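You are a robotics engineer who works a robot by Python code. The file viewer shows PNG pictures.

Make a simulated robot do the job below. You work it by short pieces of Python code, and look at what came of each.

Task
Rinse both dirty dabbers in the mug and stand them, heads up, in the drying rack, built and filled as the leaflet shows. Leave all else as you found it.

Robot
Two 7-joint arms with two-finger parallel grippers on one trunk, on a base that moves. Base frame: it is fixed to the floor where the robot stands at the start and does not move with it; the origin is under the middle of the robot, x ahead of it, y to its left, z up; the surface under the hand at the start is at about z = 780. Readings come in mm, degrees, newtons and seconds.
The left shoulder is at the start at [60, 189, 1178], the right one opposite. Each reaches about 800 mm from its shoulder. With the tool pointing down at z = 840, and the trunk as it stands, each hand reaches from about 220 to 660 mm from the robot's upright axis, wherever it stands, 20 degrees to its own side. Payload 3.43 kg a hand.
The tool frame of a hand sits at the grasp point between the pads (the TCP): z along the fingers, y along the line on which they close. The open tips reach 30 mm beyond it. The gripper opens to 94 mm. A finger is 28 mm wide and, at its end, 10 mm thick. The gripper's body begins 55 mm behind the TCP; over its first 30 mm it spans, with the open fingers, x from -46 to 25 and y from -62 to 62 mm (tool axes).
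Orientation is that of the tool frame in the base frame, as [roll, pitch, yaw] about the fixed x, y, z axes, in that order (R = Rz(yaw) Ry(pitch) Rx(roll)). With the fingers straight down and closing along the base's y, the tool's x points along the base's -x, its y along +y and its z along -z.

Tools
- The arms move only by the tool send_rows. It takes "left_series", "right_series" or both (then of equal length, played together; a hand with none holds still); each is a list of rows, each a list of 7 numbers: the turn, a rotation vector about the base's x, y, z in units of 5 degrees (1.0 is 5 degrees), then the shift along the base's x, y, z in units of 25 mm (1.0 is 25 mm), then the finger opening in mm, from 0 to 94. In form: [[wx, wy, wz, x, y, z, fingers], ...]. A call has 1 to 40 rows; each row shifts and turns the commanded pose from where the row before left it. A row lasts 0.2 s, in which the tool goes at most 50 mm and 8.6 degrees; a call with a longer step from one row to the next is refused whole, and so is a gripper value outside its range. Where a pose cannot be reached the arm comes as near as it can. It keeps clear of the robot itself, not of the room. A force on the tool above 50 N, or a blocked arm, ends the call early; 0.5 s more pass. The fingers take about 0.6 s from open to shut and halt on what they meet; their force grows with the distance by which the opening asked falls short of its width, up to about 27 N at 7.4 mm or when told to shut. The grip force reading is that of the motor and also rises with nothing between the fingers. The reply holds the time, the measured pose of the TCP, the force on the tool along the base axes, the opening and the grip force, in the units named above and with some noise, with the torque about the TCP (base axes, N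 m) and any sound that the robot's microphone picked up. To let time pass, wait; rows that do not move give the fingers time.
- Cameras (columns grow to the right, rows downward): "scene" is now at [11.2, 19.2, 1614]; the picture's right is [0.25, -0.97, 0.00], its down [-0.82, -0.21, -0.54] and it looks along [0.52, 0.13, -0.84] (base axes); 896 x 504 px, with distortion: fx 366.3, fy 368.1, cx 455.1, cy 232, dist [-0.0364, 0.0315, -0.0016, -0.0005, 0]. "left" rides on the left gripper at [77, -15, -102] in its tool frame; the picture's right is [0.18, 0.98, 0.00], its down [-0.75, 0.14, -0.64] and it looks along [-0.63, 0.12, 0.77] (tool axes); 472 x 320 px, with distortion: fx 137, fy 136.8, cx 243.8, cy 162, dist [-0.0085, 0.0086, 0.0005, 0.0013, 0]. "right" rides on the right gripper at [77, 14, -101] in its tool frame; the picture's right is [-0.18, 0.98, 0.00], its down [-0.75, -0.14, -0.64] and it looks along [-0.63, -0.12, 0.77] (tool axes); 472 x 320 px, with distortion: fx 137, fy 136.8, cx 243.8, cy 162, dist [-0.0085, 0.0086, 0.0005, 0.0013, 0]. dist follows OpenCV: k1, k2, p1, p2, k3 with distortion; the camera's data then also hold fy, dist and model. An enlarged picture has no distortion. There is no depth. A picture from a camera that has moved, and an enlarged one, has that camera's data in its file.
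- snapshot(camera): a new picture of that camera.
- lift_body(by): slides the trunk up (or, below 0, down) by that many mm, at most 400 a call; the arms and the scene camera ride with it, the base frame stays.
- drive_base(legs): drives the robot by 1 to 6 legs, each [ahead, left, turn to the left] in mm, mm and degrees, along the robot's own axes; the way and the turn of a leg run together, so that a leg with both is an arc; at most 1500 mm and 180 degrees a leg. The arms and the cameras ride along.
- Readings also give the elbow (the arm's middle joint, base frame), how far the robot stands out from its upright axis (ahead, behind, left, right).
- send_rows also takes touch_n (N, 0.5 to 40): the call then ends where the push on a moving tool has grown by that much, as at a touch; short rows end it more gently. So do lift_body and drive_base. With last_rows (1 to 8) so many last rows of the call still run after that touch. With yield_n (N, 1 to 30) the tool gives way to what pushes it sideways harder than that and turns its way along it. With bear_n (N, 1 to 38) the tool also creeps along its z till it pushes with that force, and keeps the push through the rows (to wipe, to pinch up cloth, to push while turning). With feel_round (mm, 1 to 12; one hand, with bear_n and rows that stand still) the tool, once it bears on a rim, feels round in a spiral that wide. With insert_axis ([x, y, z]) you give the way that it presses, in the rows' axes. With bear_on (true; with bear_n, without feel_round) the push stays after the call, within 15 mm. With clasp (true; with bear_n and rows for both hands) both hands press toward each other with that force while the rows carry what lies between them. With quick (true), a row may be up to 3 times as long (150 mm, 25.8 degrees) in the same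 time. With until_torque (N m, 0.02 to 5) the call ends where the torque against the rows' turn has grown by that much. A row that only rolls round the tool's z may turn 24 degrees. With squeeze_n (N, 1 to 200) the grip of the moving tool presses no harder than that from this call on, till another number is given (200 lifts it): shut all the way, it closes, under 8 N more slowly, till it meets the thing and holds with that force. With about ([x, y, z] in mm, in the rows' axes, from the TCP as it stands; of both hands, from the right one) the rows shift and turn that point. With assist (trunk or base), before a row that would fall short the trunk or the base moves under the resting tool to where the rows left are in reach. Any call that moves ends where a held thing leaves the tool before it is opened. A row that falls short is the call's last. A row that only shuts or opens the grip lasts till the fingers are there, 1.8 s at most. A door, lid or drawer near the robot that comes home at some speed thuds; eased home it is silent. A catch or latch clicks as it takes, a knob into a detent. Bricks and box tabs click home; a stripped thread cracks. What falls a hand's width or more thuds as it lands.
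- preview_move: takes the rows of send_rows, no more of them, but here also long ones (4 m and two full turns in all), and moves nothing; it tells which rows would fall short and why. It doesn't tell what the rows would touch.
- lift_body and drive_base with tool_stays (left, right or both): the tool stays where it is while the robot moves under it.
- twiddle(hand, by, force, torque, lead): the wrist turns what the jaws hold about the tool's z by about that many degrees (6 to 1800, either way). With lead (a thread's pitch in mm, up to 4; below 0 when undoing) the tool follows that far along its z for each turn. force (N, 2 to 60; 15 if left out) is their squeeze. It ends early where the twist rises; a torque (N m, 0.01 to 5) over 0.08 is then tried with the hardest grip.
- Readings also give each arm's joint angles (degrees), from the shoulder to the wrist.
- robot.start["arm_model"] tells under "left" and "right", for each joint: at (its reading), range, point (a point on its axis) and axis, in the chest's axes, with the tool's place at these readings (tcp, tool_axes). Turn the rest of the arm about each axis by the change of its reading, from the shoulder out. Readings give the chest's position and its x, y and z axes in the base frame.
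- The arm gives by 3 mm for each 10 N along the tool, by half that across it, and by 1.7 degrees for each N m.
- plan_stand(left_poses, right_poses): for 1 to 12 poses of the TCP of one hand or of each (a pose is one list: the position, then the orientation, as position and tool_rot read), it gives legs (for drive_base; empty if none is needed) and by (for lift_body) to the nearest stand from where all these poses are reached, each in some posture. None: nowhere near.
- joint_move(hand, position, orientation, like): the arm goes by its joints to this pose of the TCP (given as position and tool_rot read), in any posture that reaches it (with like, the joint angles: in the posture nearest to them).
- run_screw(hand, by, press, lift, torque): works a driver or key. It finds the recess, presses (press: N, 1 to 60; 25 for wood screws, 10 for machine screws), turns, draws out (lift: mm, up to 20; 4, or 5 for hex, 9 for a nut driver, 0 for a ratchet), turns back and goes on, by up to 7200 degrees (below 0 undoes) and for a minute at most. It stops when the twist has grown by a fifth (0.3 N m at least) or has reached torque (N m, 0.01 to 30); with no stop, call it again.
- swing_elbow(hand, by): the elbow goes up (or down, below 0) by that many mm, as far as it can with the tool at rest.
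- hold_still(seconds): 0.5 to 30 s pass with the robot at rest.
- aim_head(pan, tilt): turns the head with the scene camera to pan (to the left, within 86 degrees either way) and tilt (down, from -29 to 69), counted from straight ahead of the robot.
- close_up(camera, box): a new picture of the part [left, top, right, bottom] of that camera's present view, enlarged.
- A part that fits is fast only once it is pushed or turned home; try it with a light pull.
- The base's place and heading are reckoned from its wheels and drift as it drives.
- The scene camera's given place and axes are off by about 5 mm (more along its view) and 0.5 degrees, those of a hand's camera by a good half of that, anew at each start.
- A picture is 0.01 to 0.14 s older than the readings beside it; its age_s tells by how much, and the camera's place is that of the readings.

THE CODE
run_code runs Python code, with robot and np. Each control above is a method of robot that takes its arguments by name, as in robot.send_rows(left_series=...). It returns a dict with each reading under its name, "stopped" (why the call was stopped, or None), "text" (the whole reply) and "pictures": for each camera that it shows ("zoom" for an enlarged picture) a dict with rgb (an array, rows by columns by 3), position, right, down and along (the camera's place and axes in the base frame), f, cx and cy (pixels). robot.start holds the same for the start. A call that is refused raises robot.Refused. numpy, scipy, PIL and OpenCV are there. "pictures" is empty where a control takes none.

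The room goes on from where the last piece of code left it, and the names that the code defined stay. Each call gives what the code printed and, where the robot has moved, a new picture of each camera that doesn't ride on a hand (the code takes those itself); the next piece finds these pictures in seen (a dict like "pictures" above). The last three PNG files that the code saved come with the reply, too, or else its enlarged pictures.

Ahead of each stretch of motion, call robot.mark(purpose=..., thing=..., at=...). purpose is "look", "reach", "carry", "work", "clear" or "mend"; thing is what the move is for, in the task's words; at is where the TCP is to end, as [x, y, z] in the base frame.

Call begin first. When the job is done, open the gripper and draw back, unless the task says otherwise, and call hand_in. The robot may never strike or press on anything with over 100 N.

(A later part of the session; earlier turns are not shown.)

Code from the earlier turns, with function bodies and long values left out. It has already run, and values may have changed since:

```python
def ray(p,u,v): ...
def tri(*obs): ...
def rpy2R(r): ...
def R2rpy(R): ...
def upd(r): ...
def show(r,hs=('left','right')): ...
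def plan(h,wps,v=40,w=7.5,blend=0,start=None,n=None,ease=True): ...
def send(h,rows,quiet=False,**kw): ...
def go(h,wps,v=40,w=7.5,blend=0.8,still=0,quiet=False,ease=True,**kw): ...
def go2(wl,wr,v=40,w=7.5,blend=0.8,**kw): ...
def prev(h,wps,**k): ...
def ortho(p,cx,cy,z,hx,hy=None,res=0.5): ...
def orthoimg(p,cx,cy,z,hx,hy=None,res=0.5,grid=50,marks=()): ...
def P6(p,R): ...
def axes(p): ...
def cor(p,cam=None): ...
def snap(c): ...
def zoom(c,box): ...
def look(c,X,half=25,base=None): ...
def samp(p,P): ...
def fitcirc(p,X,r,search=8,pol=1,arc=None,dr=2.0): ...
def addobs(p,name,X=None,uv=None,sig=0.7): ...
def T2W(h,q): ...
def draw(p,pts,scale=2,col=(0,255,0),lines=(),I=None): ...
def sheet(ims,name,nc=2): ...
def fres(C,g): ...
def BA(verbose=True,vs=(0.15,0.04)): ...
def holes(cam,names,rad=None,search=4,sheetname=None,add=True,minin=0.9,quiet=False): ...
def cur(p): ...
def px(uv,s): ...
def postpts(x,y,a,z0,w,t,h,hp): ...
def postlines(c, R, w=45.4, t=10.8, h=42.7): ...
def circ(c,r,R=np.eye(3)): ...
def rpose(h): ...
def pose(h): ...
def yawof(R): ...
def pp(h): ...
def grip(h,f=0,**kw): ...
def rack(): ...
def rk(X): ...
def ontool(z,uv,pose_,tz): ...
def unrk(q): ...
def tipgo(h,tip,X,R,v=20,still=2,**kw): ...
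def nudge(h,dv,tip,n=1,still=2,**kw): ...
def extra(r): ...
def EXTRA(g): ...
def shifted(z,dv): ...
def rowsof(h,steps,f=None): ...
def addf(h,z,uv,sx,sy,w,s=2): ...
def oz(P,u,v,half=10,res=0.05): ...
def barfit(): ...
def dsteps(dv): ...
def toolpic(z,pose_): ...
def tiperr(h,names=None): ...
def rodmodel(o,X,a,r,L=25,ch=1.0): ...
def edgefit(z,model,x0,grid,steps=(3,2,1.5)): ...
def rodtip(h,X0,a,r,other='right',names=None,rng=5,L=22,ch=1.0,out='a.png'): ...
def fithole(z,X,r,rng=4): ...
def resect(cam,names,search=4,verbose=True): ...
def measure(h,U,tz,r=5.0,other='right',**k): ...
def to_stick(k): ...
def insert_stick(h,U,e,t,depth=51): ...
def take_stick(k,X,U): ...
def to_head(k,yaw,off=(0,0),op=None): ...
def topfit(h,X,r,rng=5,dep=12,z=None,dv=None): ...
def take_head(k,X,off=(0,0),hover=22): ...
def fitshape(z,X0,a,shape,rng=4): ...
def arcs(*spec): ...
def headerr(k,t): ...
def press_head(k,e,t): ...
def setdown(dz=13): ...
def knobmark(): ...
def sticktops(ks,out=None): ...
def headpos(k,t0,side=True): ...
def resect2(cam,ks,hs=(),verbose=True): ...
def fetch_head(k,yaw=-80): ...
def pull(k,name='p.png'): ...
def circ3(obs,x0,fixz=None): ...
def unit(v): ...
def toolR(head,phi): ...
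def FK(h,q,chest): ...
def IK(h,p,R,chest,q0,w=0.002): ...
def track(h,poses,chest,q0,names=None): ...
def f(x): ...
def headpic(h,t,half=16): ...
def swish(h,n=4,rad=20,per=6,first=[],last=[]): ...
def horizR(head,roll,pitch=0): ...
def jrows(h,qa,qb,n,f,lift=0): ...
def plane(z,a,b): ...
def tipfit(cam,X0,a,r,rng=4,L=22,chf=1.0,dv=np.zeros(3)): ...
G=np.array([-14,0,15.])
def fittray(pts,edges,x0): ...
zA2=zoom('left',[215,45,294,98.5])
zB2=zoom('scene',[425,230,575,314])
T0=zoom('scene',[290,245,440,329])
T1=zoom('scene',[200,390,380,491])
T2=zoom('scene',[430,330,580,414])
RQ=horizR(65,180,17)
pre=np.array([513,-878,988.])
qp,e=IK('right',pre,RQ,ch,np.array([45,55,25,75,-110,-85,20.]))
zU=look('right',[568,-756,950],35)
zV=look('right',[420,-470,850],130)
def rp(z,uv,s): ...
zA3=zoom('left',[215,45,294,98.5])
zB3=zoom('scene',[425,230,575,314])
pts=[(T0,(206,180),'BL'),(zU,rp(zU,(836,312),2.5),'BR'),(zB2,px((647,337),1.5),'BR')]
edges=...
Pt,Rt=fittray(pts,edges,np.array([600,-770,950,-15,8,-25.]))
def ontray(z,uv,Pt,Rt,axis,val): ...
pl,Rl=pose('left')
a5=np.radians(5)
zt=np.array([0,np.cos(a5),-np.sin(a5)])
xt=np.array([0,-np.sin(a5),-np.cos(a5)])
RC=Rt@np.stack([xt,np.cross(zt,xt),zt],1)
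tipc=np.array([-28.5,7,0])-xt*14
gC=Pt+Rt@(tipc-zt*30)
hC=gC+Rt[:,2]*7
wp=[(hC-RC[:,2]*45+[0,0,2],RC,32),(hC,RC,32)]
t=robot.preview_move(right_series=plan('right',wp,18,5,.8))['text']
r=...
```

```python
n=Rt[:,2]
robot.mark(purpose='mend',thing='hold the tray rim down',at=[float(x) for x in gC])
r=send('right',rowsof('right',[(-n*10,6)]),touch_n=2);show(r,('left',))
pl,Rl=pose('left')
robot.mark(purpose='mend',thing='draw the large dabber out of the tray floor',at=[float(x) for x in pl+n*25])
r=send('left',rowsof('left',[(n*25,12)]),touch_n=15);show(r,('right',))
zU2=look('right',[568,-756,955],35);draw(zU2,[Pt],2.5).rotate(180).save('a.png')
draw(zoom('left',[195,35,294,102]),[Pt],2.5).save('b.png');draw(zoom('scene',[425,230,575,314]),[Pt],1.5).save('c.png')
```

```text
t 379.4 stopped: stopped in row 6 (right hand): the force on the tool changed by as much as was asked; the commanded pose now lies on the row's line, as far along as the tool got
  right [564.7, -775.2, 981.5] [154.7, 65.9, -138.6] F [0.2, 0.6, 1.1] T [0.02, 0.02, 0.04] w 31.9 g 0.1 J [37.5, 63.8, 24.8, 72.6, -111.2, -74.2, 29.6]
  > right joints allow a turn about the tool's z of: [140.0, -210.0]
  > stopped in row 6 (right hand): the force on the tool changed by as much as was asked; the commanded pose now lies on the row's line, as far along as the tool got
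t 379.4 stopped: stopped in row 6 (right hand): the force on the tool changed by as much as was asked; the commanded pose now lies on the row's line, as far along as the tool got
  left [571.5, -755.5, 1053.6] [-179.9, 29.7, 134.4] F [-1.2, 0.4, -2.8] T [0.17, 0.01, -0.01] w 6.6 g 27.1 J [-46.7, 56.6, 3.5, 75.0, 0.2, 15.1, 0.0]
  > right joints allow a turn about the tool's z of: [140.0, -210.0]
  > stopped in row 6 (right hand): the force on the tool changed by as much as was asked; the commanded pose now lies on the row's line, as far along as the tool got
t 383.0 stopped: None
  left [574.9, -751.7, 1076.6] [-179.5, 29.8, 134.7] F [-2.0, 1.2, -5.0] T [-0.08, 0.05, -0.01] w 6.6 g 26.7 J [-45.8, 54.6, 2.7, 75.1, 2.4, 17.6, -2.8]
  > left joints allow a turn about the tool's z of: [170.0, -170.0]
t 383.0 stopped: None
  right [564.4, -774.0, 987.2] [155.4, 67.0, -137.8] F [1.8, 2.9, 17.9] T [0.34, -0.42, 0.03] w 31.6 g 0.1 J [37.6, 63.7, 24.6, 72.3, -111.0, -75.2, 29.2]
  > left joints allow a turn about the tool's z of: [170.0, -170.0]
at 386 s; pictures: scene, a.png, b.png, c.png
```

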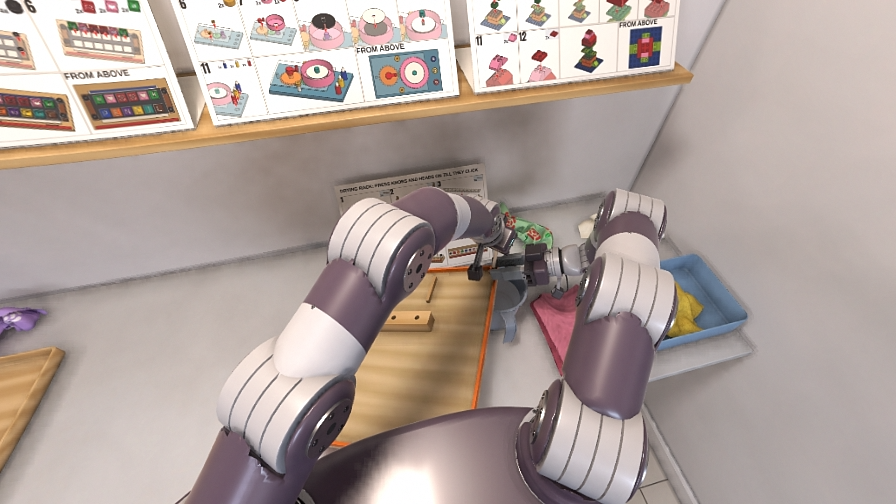

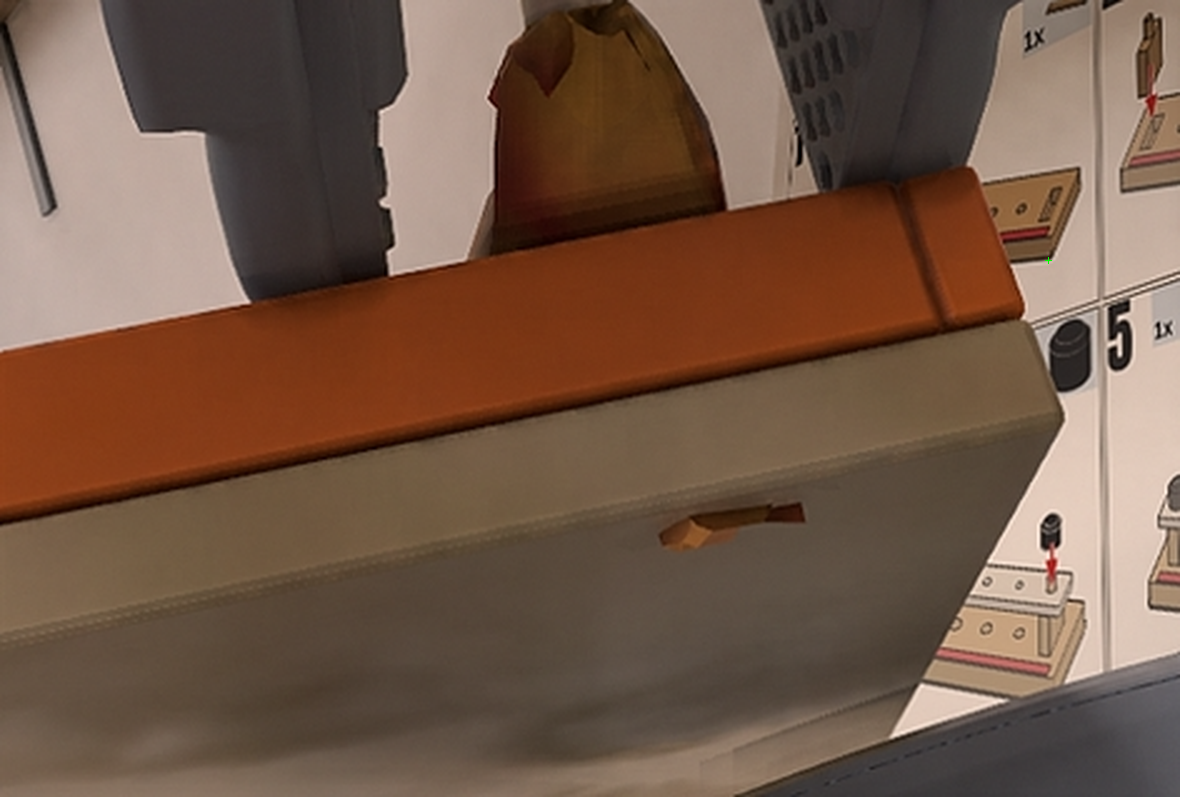

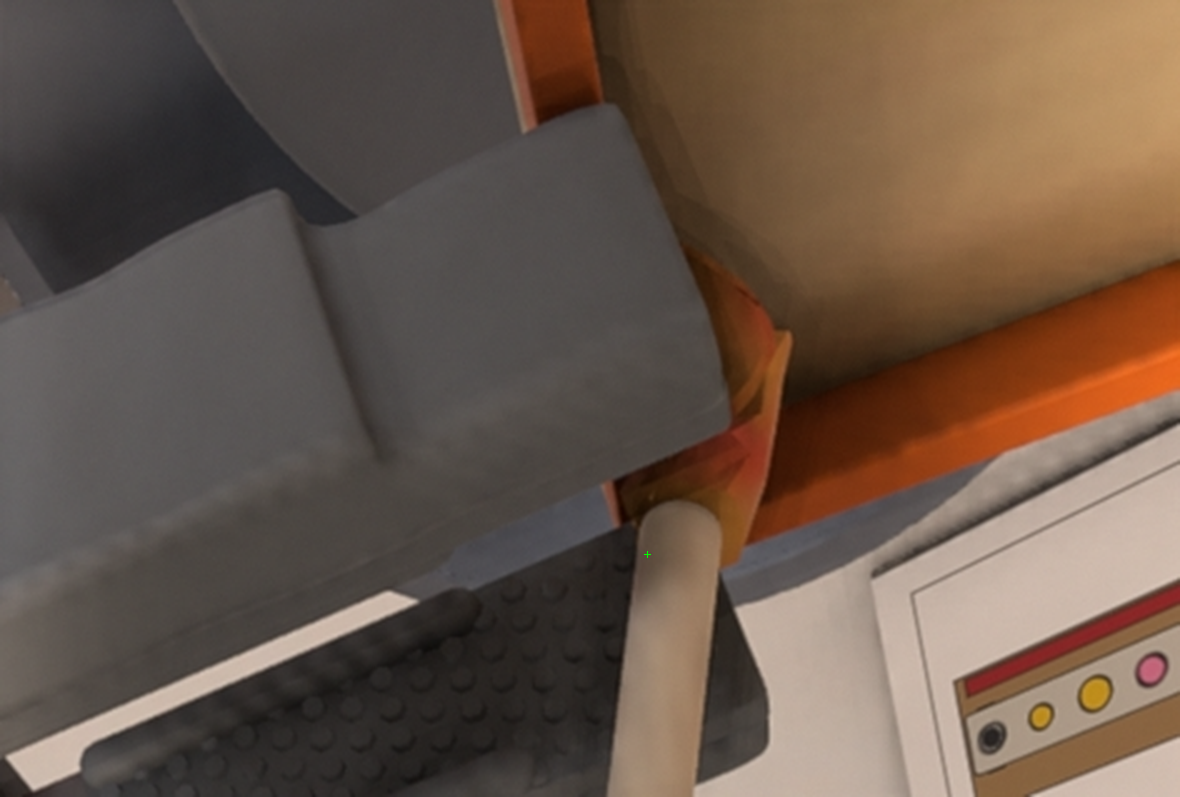

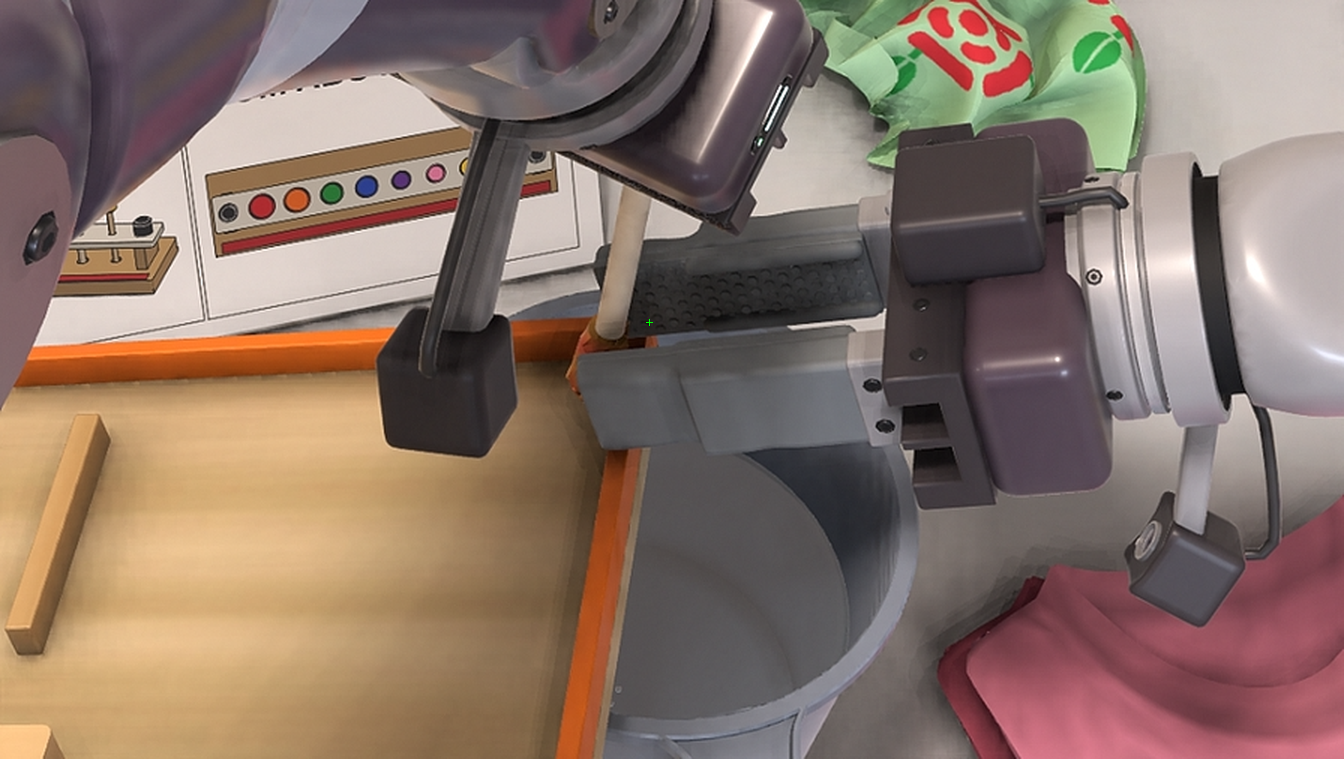

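```python
for k in range(3):
    r=send('left',rowsof('left',[(n*6,3)]),touch_n=15,quiet=True)
    print(k,r['left_position'],r['left_wrist_force'],r['right_wrist_force'],r['right_position'],r['stopped'],extra(r))
    fr=np.linalg.norm(r['right_wrist_force'])
    if fr>36 or fr<5 or r['stopped']: break
zU2=look('right',[568,-756,965],45);draw(zU2,[Pt],2.5).rotate(180).save('a.png')
draw(zoom('left',[195,35,294,102]),[Pt],2.5).save('b.png');draw(zoom('scene',[425,230,575,314]),[Pt],1.5).save('c.png')
```

```text
0 [577.6, -750.5, 1084.1] [-1.7, 0.3, -4.3] [2.6, 2.5, 23.4] [564.7, -773.9, 989.9] None []
1 [579.1, -748.5, 1090.7] [-3.6, -2.5, -4.9] [3.2, 4.3, 27.4] [565.5, -775.0, 990.7] None []
2 [581.2, -747.7, 1096.5] [-5.3, -3.3, -4.3] [4.3, 5.1, 33.4] [565.9, -774.6, 992.4] None []
at 390 s; pictures: scene, a.png, b.png, c.png
```

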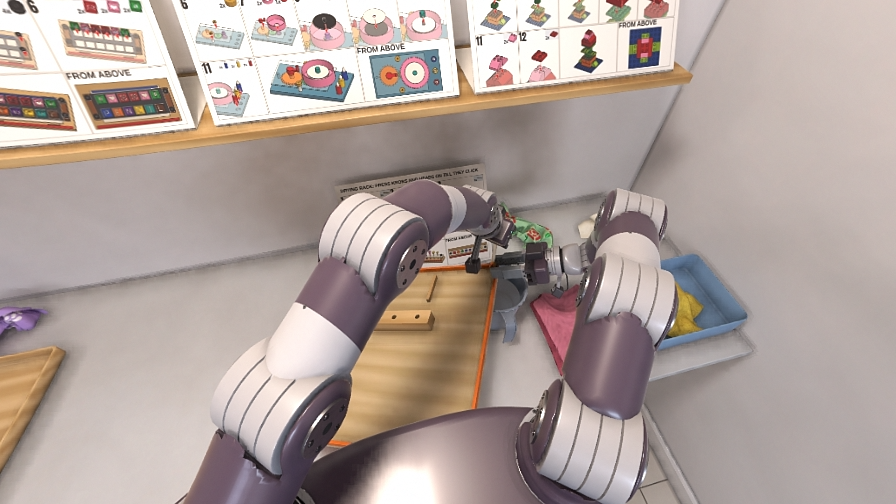

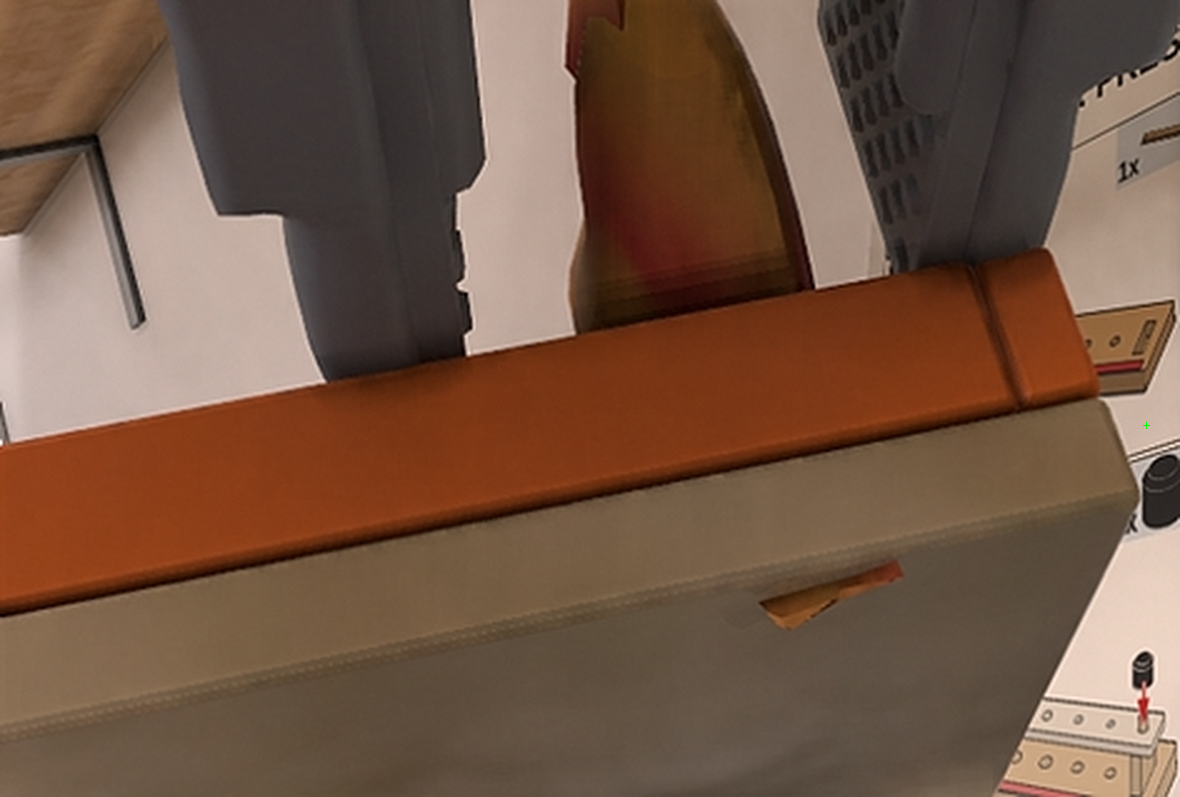

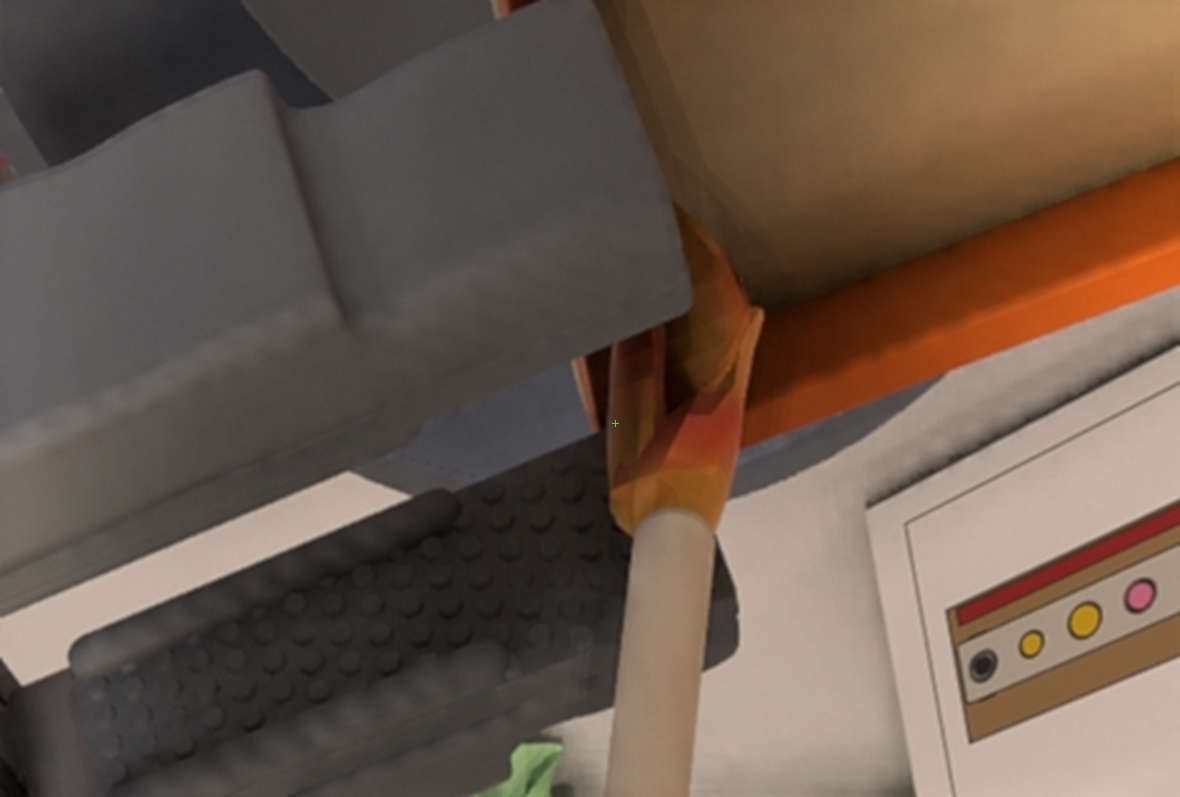

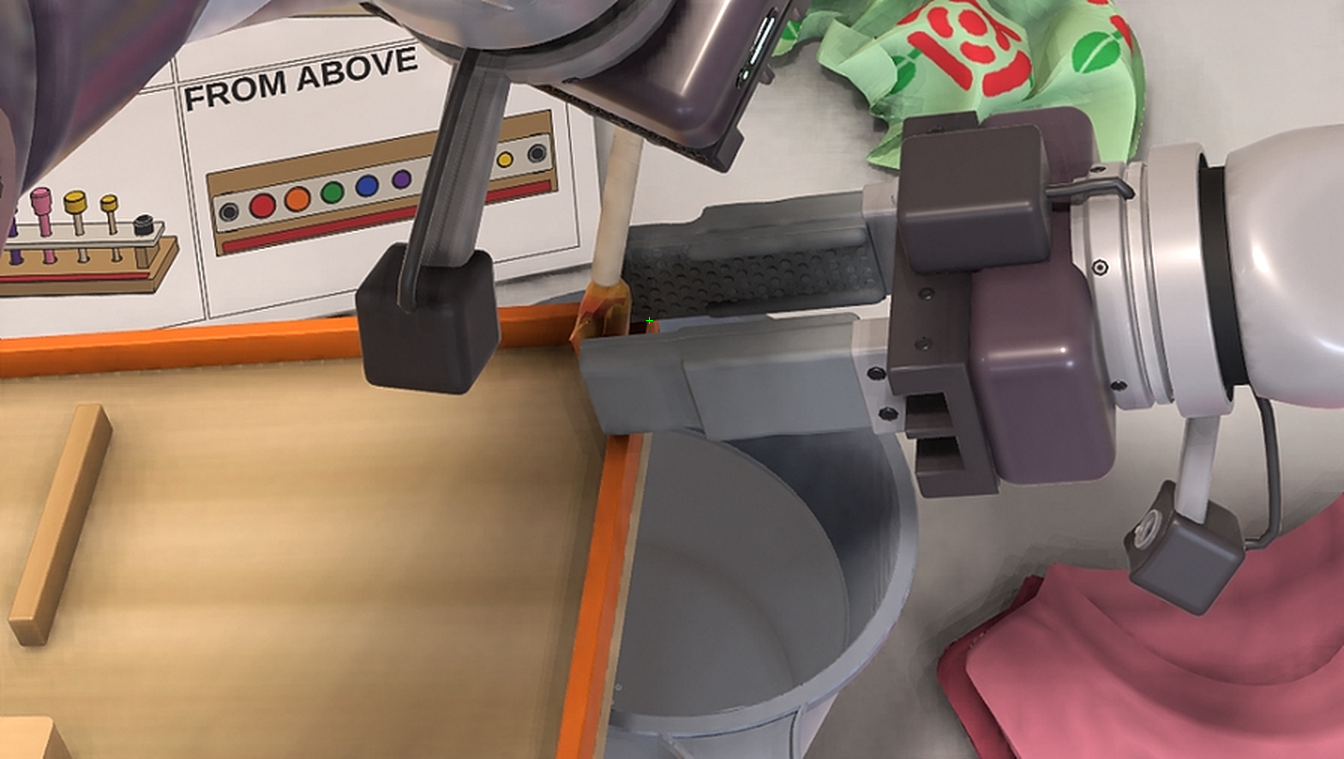

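```python
ex,ey=Rt[:,0],Rt[:,1]
def state(tag=''):
    print(tag,r['left_position'],r['left_wrist_force'],r['right_wrist_force'],r['right_position'],r['stopped'],extra(r))
def pics3():
    zU2=look('right',[568,-756,965],45);draw(zU2,[],2.5).rotate(180).save('a.png')
    draw(zoom('left',[175,25,314,119]),[],2.5).save('b.png');draw(zoom('scene',[425,220,575,304]),[],1.5).save('c.png')
for k,(dy,dz) in enumerate([(-8,-1),(-8,-2),(-8,-3)]):
    r=send('left',rowsof('left',[(ey*dy+n*dz-ex*1.5,3)]),touch_n=15,quiet=True);state(k)
    fr=np.linalg.norm(r['right_wrist_force'])
    if fr>42 or fr<5 or r['stopped']: break
pics3()
```

```text
0 [577.6, -752.0, 1097.1] [-3.1, 0.9, -4.2] [1.8, 3.7, 32.4] [566.3, -775.1, 991.8] None []
1 [573.0, -759.5, 1098.4] [-0.9, 2.9, -4.9] [0.2, -0.1, 31.1] [563.8, -776.5, 990.6] None []
2 [570.3, -767.4, 1097.6] [-0.1, 1.8, -4.4] [-0.6, -2.0, 18.8] [564.8, -774.7, 988.7] None []
at 396 s; pictures: scene, a.png, b.png, c.png
```

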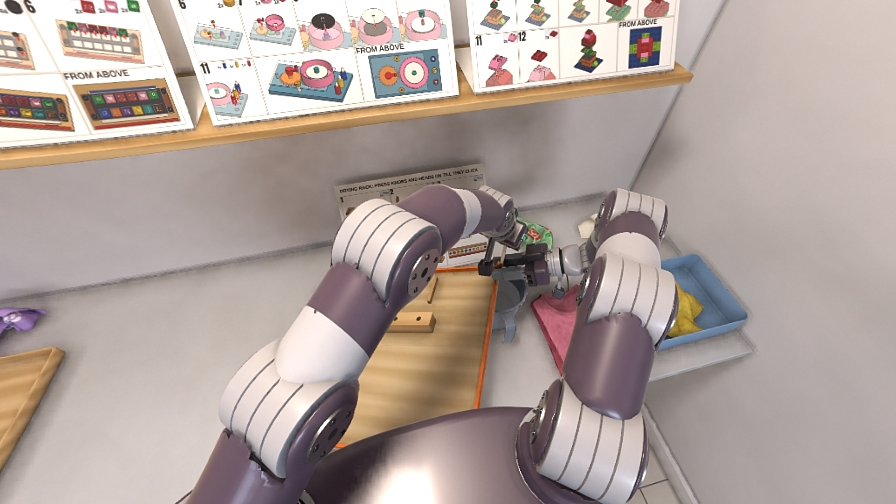

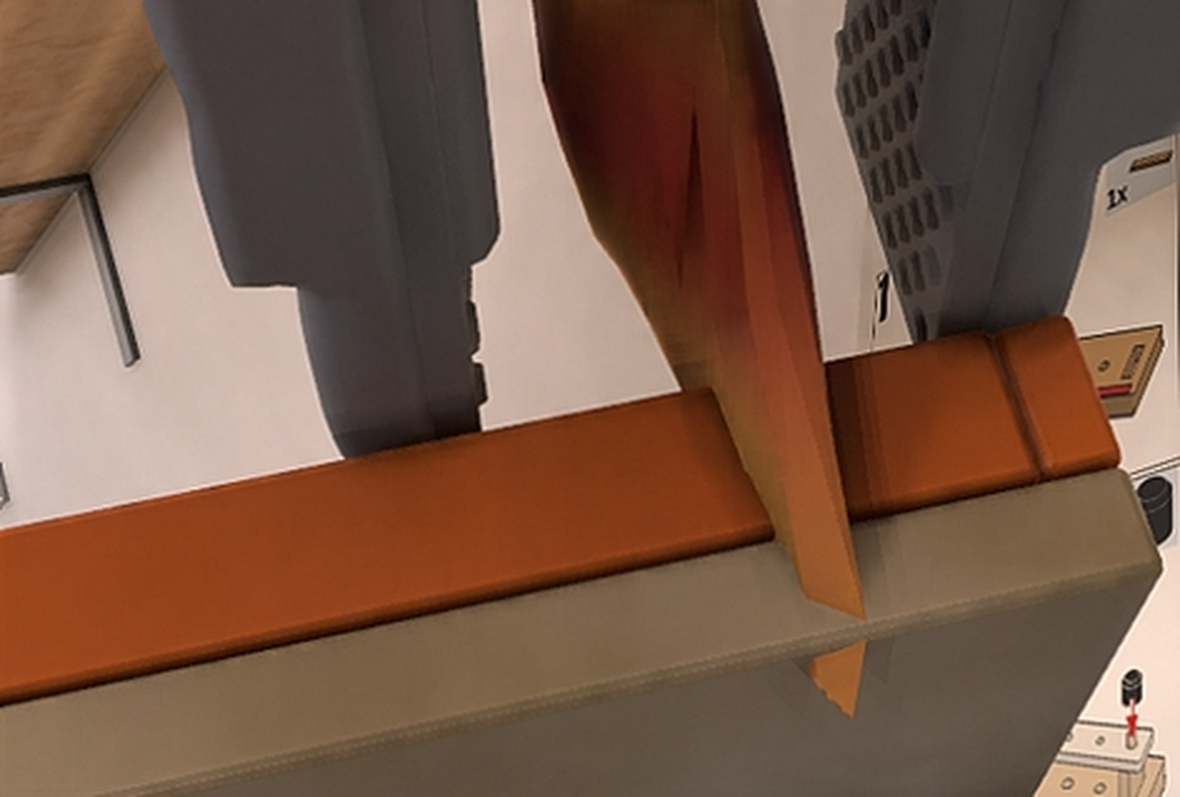

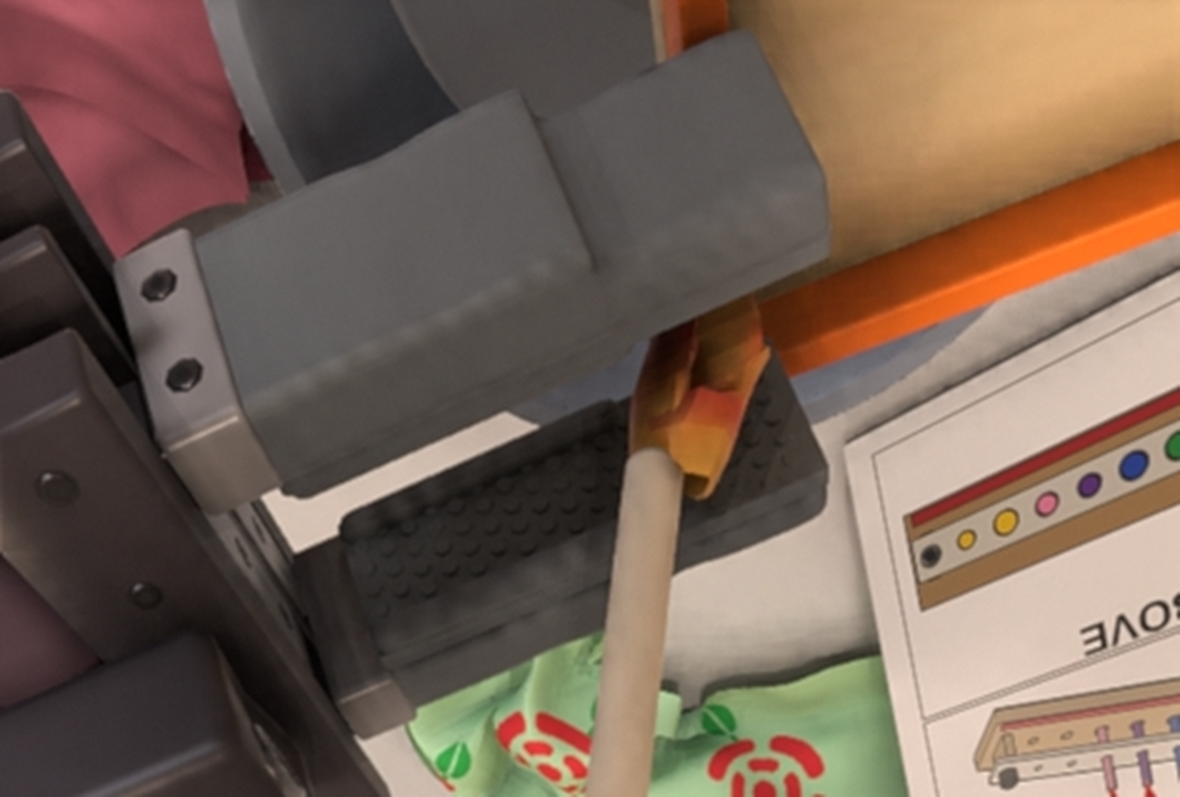

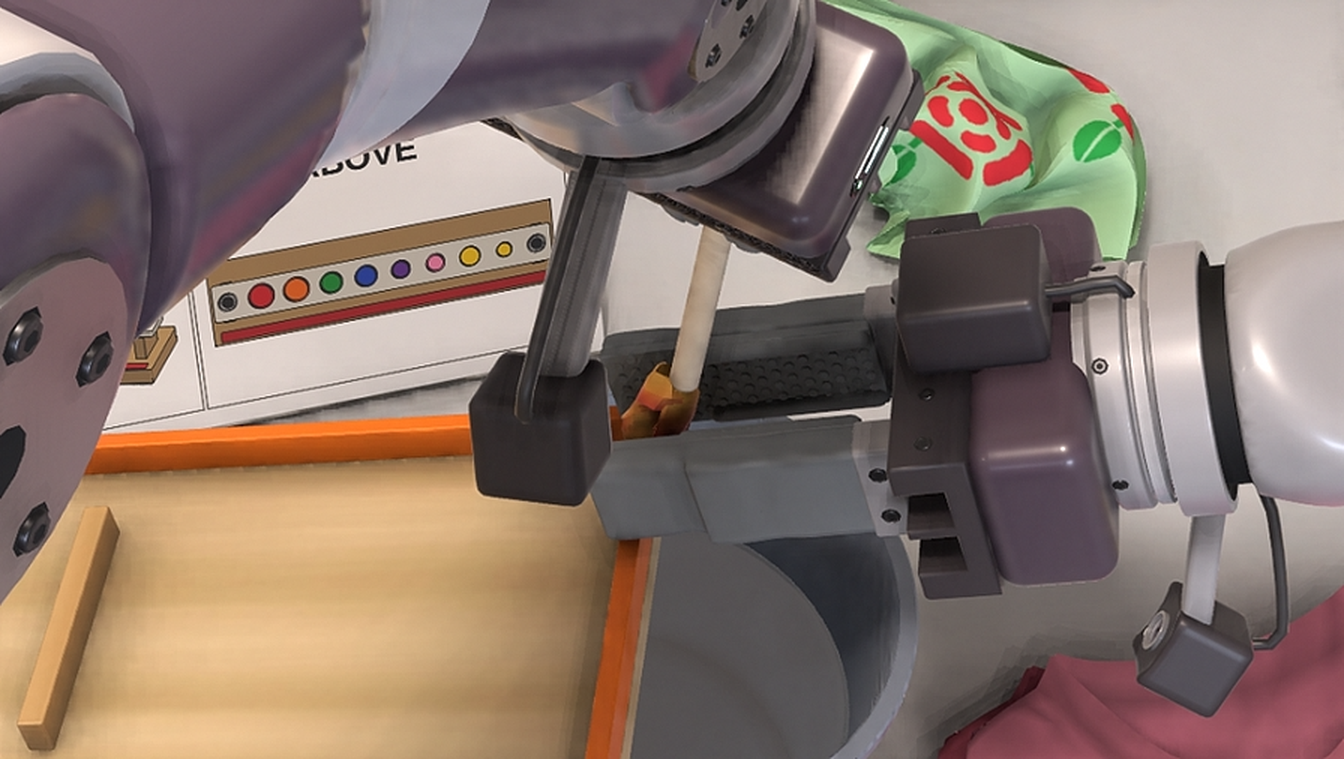

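```python
for k,(dy,dz) in enumerate([(-6,-1),(-6,-1),(-6,-2)]):
    r=send('left',rowsof('left',[(ey*dy+n*dz,3)]),touch_n=15,quiet=True);state(k)
    fr=np.linalg.norm(r['right_wrist_force'])
    if fr>42 or fr<5 or r['stopped']: break
pics3()
```

```text
0 [565.9, -774.3, 1097.5] [-0.2, -0.6, 0.6] [-0.7, -0.7, -0.4] [564.0, -774.5, 982.0] None []
at 400 s; pictures: scene, a.png, b.png, c.png
```

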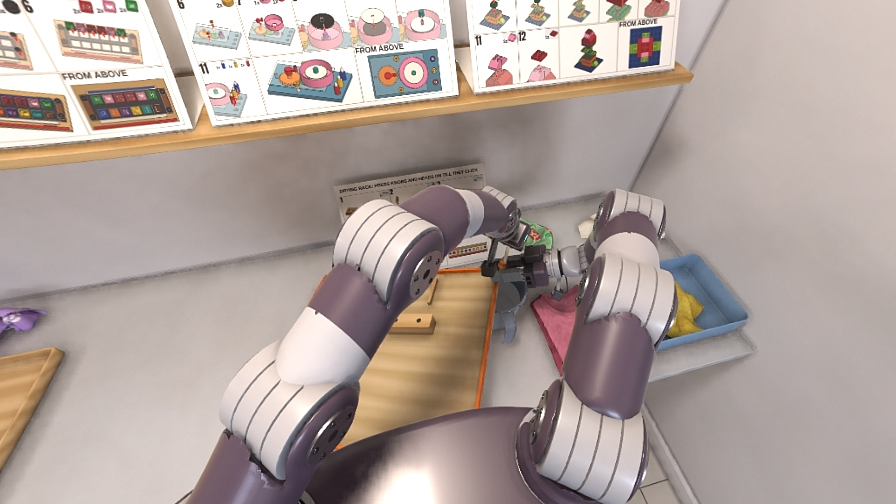

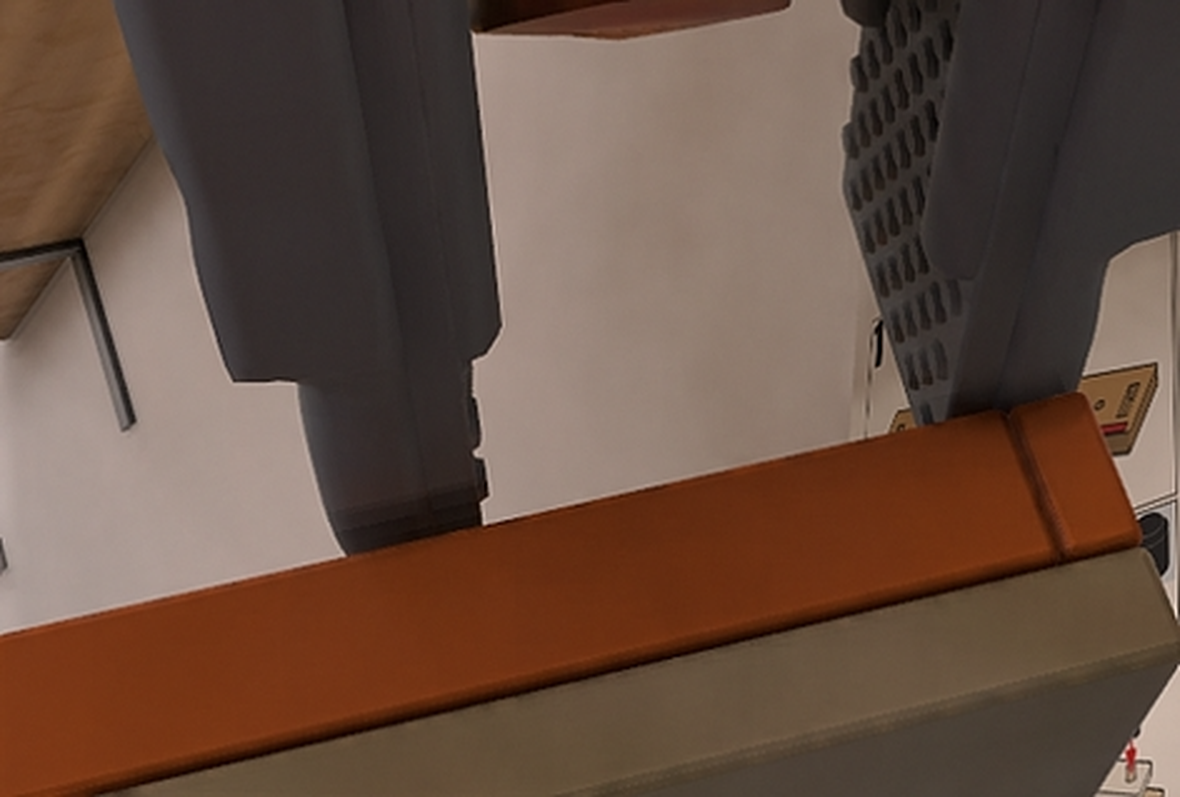

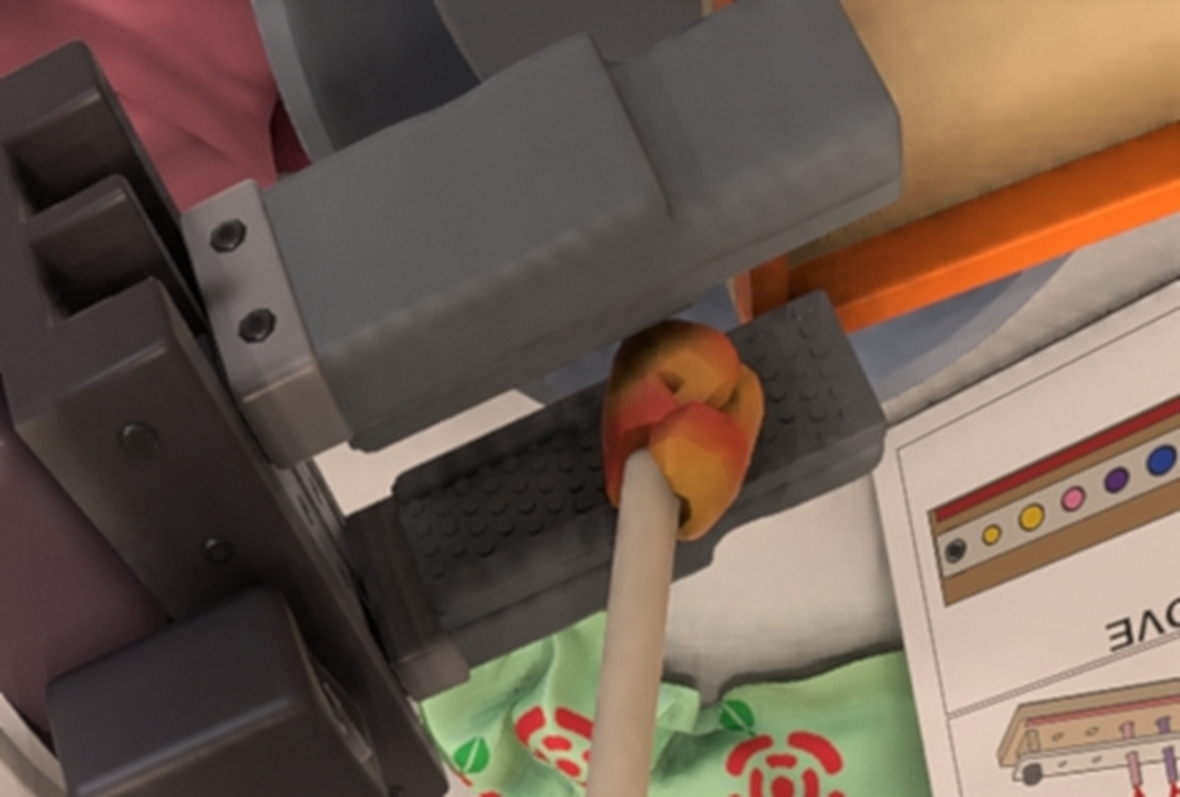

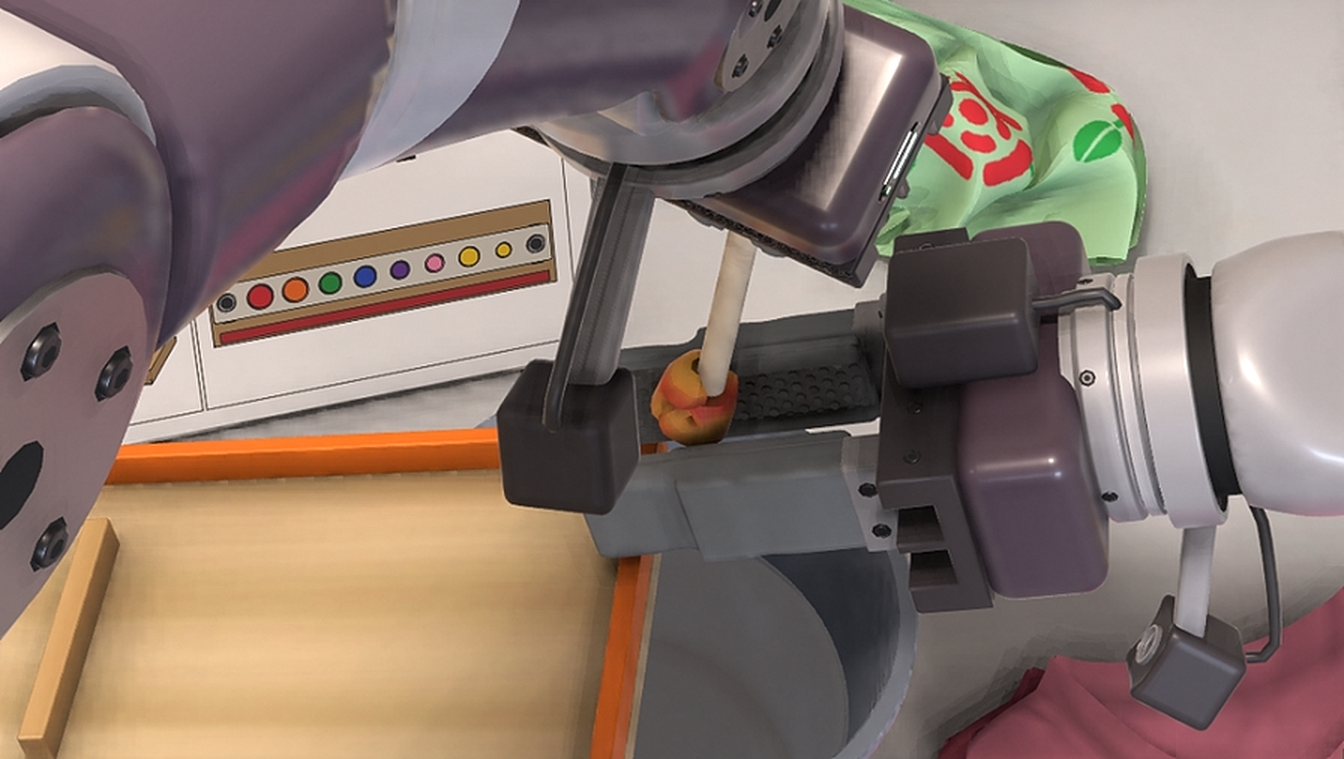

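```python
pl,Rl=pose('left');pr,Rr=pose('right')
zL=zoom('left',[175,25,314,119]);zS=zoom('scene',[425,220,575,304])
He,er=tri((zL,*px((652,470),2.5)),(zS,*px((712,393),1.5)));Hc,er2=tri((zL,*px((682,420),2.5)),(zS,*px((695,398),1.5)))
print(Rl.T@(He-pl),er,Rl.T@(Hc-pl),er2)
dT2=unit(Rl.T@(He-pl)-G);print(dT2,np.degrees(np.arctan2(dT2[0],dT2[2])))
T1=zoom('scene',[300,390,450,474]);T2=zoom('scene',[430,330,580,414]);T0=zoom('scene',[280,245,430,329])
sheet([draw(T0,[],1),draw(T1,[],1),draw(T2,[],1),draw(zS,[],1)],'a.png')
zU3=look('right',[568,-756,955],45);draw(zU3,[],2.5).rotate(180).save('b.png')
```

```text
[45.2  0.  90.5] [0.3, 0.3] [49.5  3.9 96.1] [1.5, 1.5]
[0.6 0.  0.8] 38.07267696375489
at 400 s; pictures: a.png, b.png
```

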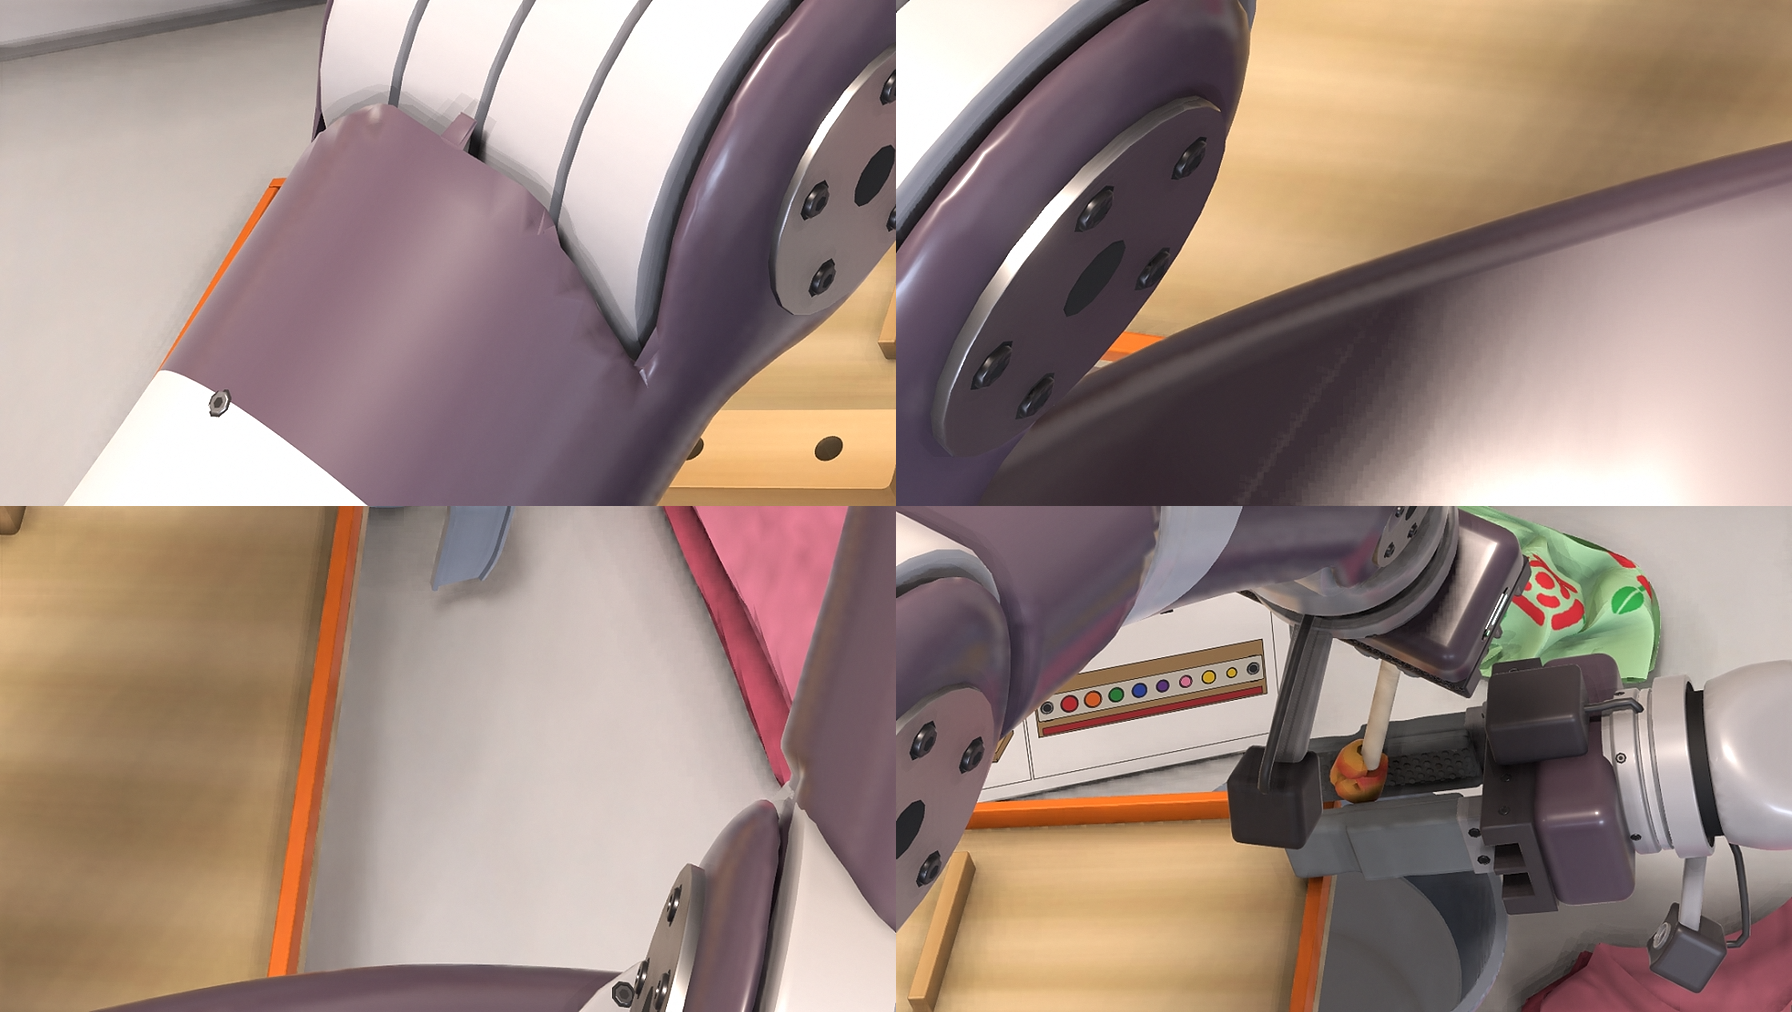

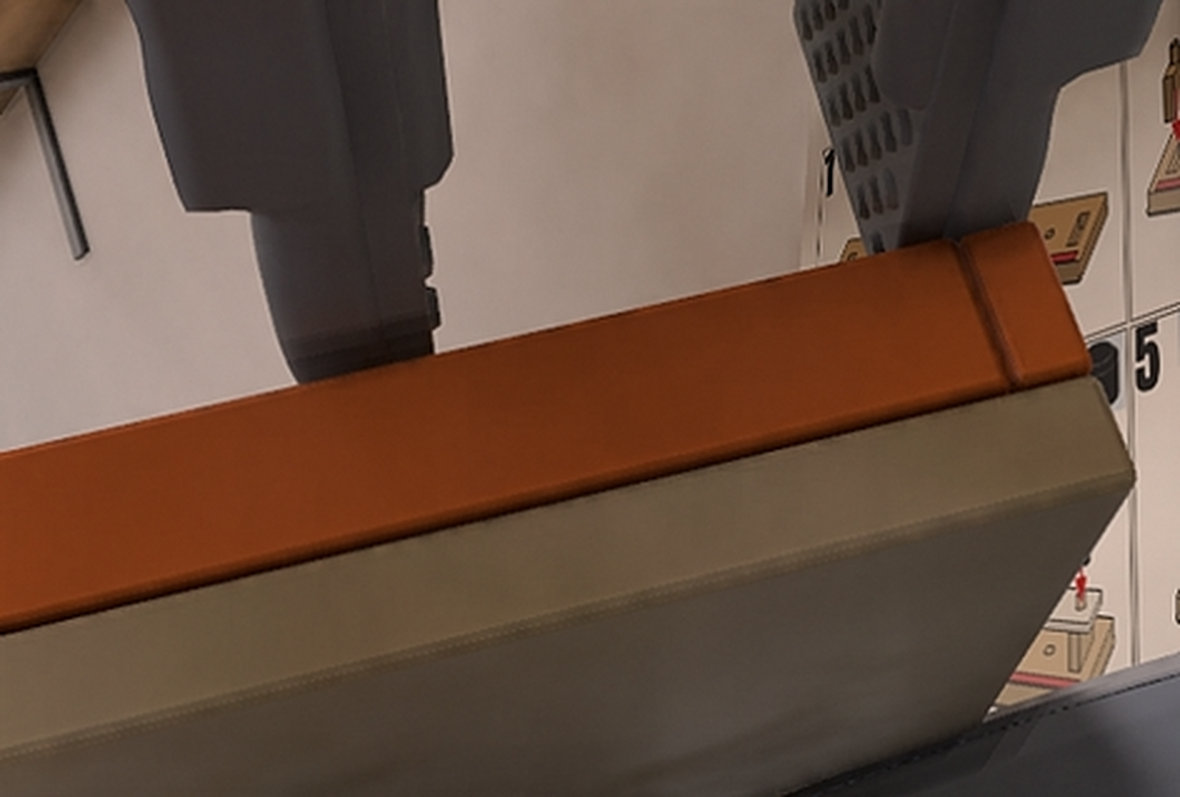

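```python
A=ontray(zS,px((739,234),1.5),pl,Rl,1,0);B=ontray(zS,px((713,385),1.5),pl,Rl,1,0);d=unit(B-A);print(A,B,np.degrees(np.arctan2(d[0],d[2])),'at z=30',A+d*(30-A[2])/d[2])
pts=[(T0,(274,180),'BL'),(zU3,rp(zU3,(1033,221),2.5),'BR')]
edges=[(T0,(163,366),'BL','FL'),(T1,(1130-896,346),'FL','FR'),(T2,(288,470),'BR','FR'),(T2,(352,2),'BR','FR'),(zS,(980-896,806-506),'BR','BL'),(zS,(1220-896,792-506),'BR','BL'),(zL,px((1175,191),2.5),'BR','BL'),(zU3,rp(zU3,(5,452),2.5),'BR','FR')]
Pt,Rt=fittray(pts,edges,np.array([600,-770,950,-15,8,-25.]))
print('holder',ontray(T0,(828,448),Pt,Rt,2,10))
draw(snap('left'),[],3).save('a.png');draw(look('right',pl+Rl@[0,0,45],60),[],2.5).rotate(180).save('b.png')
```

```text
[11.4  0.  30. ] [43.6  0.  87.6] 29.23870862541837 at z=30 [11.4  0.  30. ]
pose [ 587.9 -774.3  955.   -17.5    9.   -25.7] res 2.7057756994123507 {'BR': array([ 587.9, -774.3,  955. ]), 'BL': array([ 782.8, -311.4,  798.6]), 'FL': array([ 382.2, -119. ,  868.9]), 'FR': array([ 187.3, -581.8, 1025.3])}
holder [-170.3  168.4   10. ]
at 400 s; pictures: a.png, b.png
```

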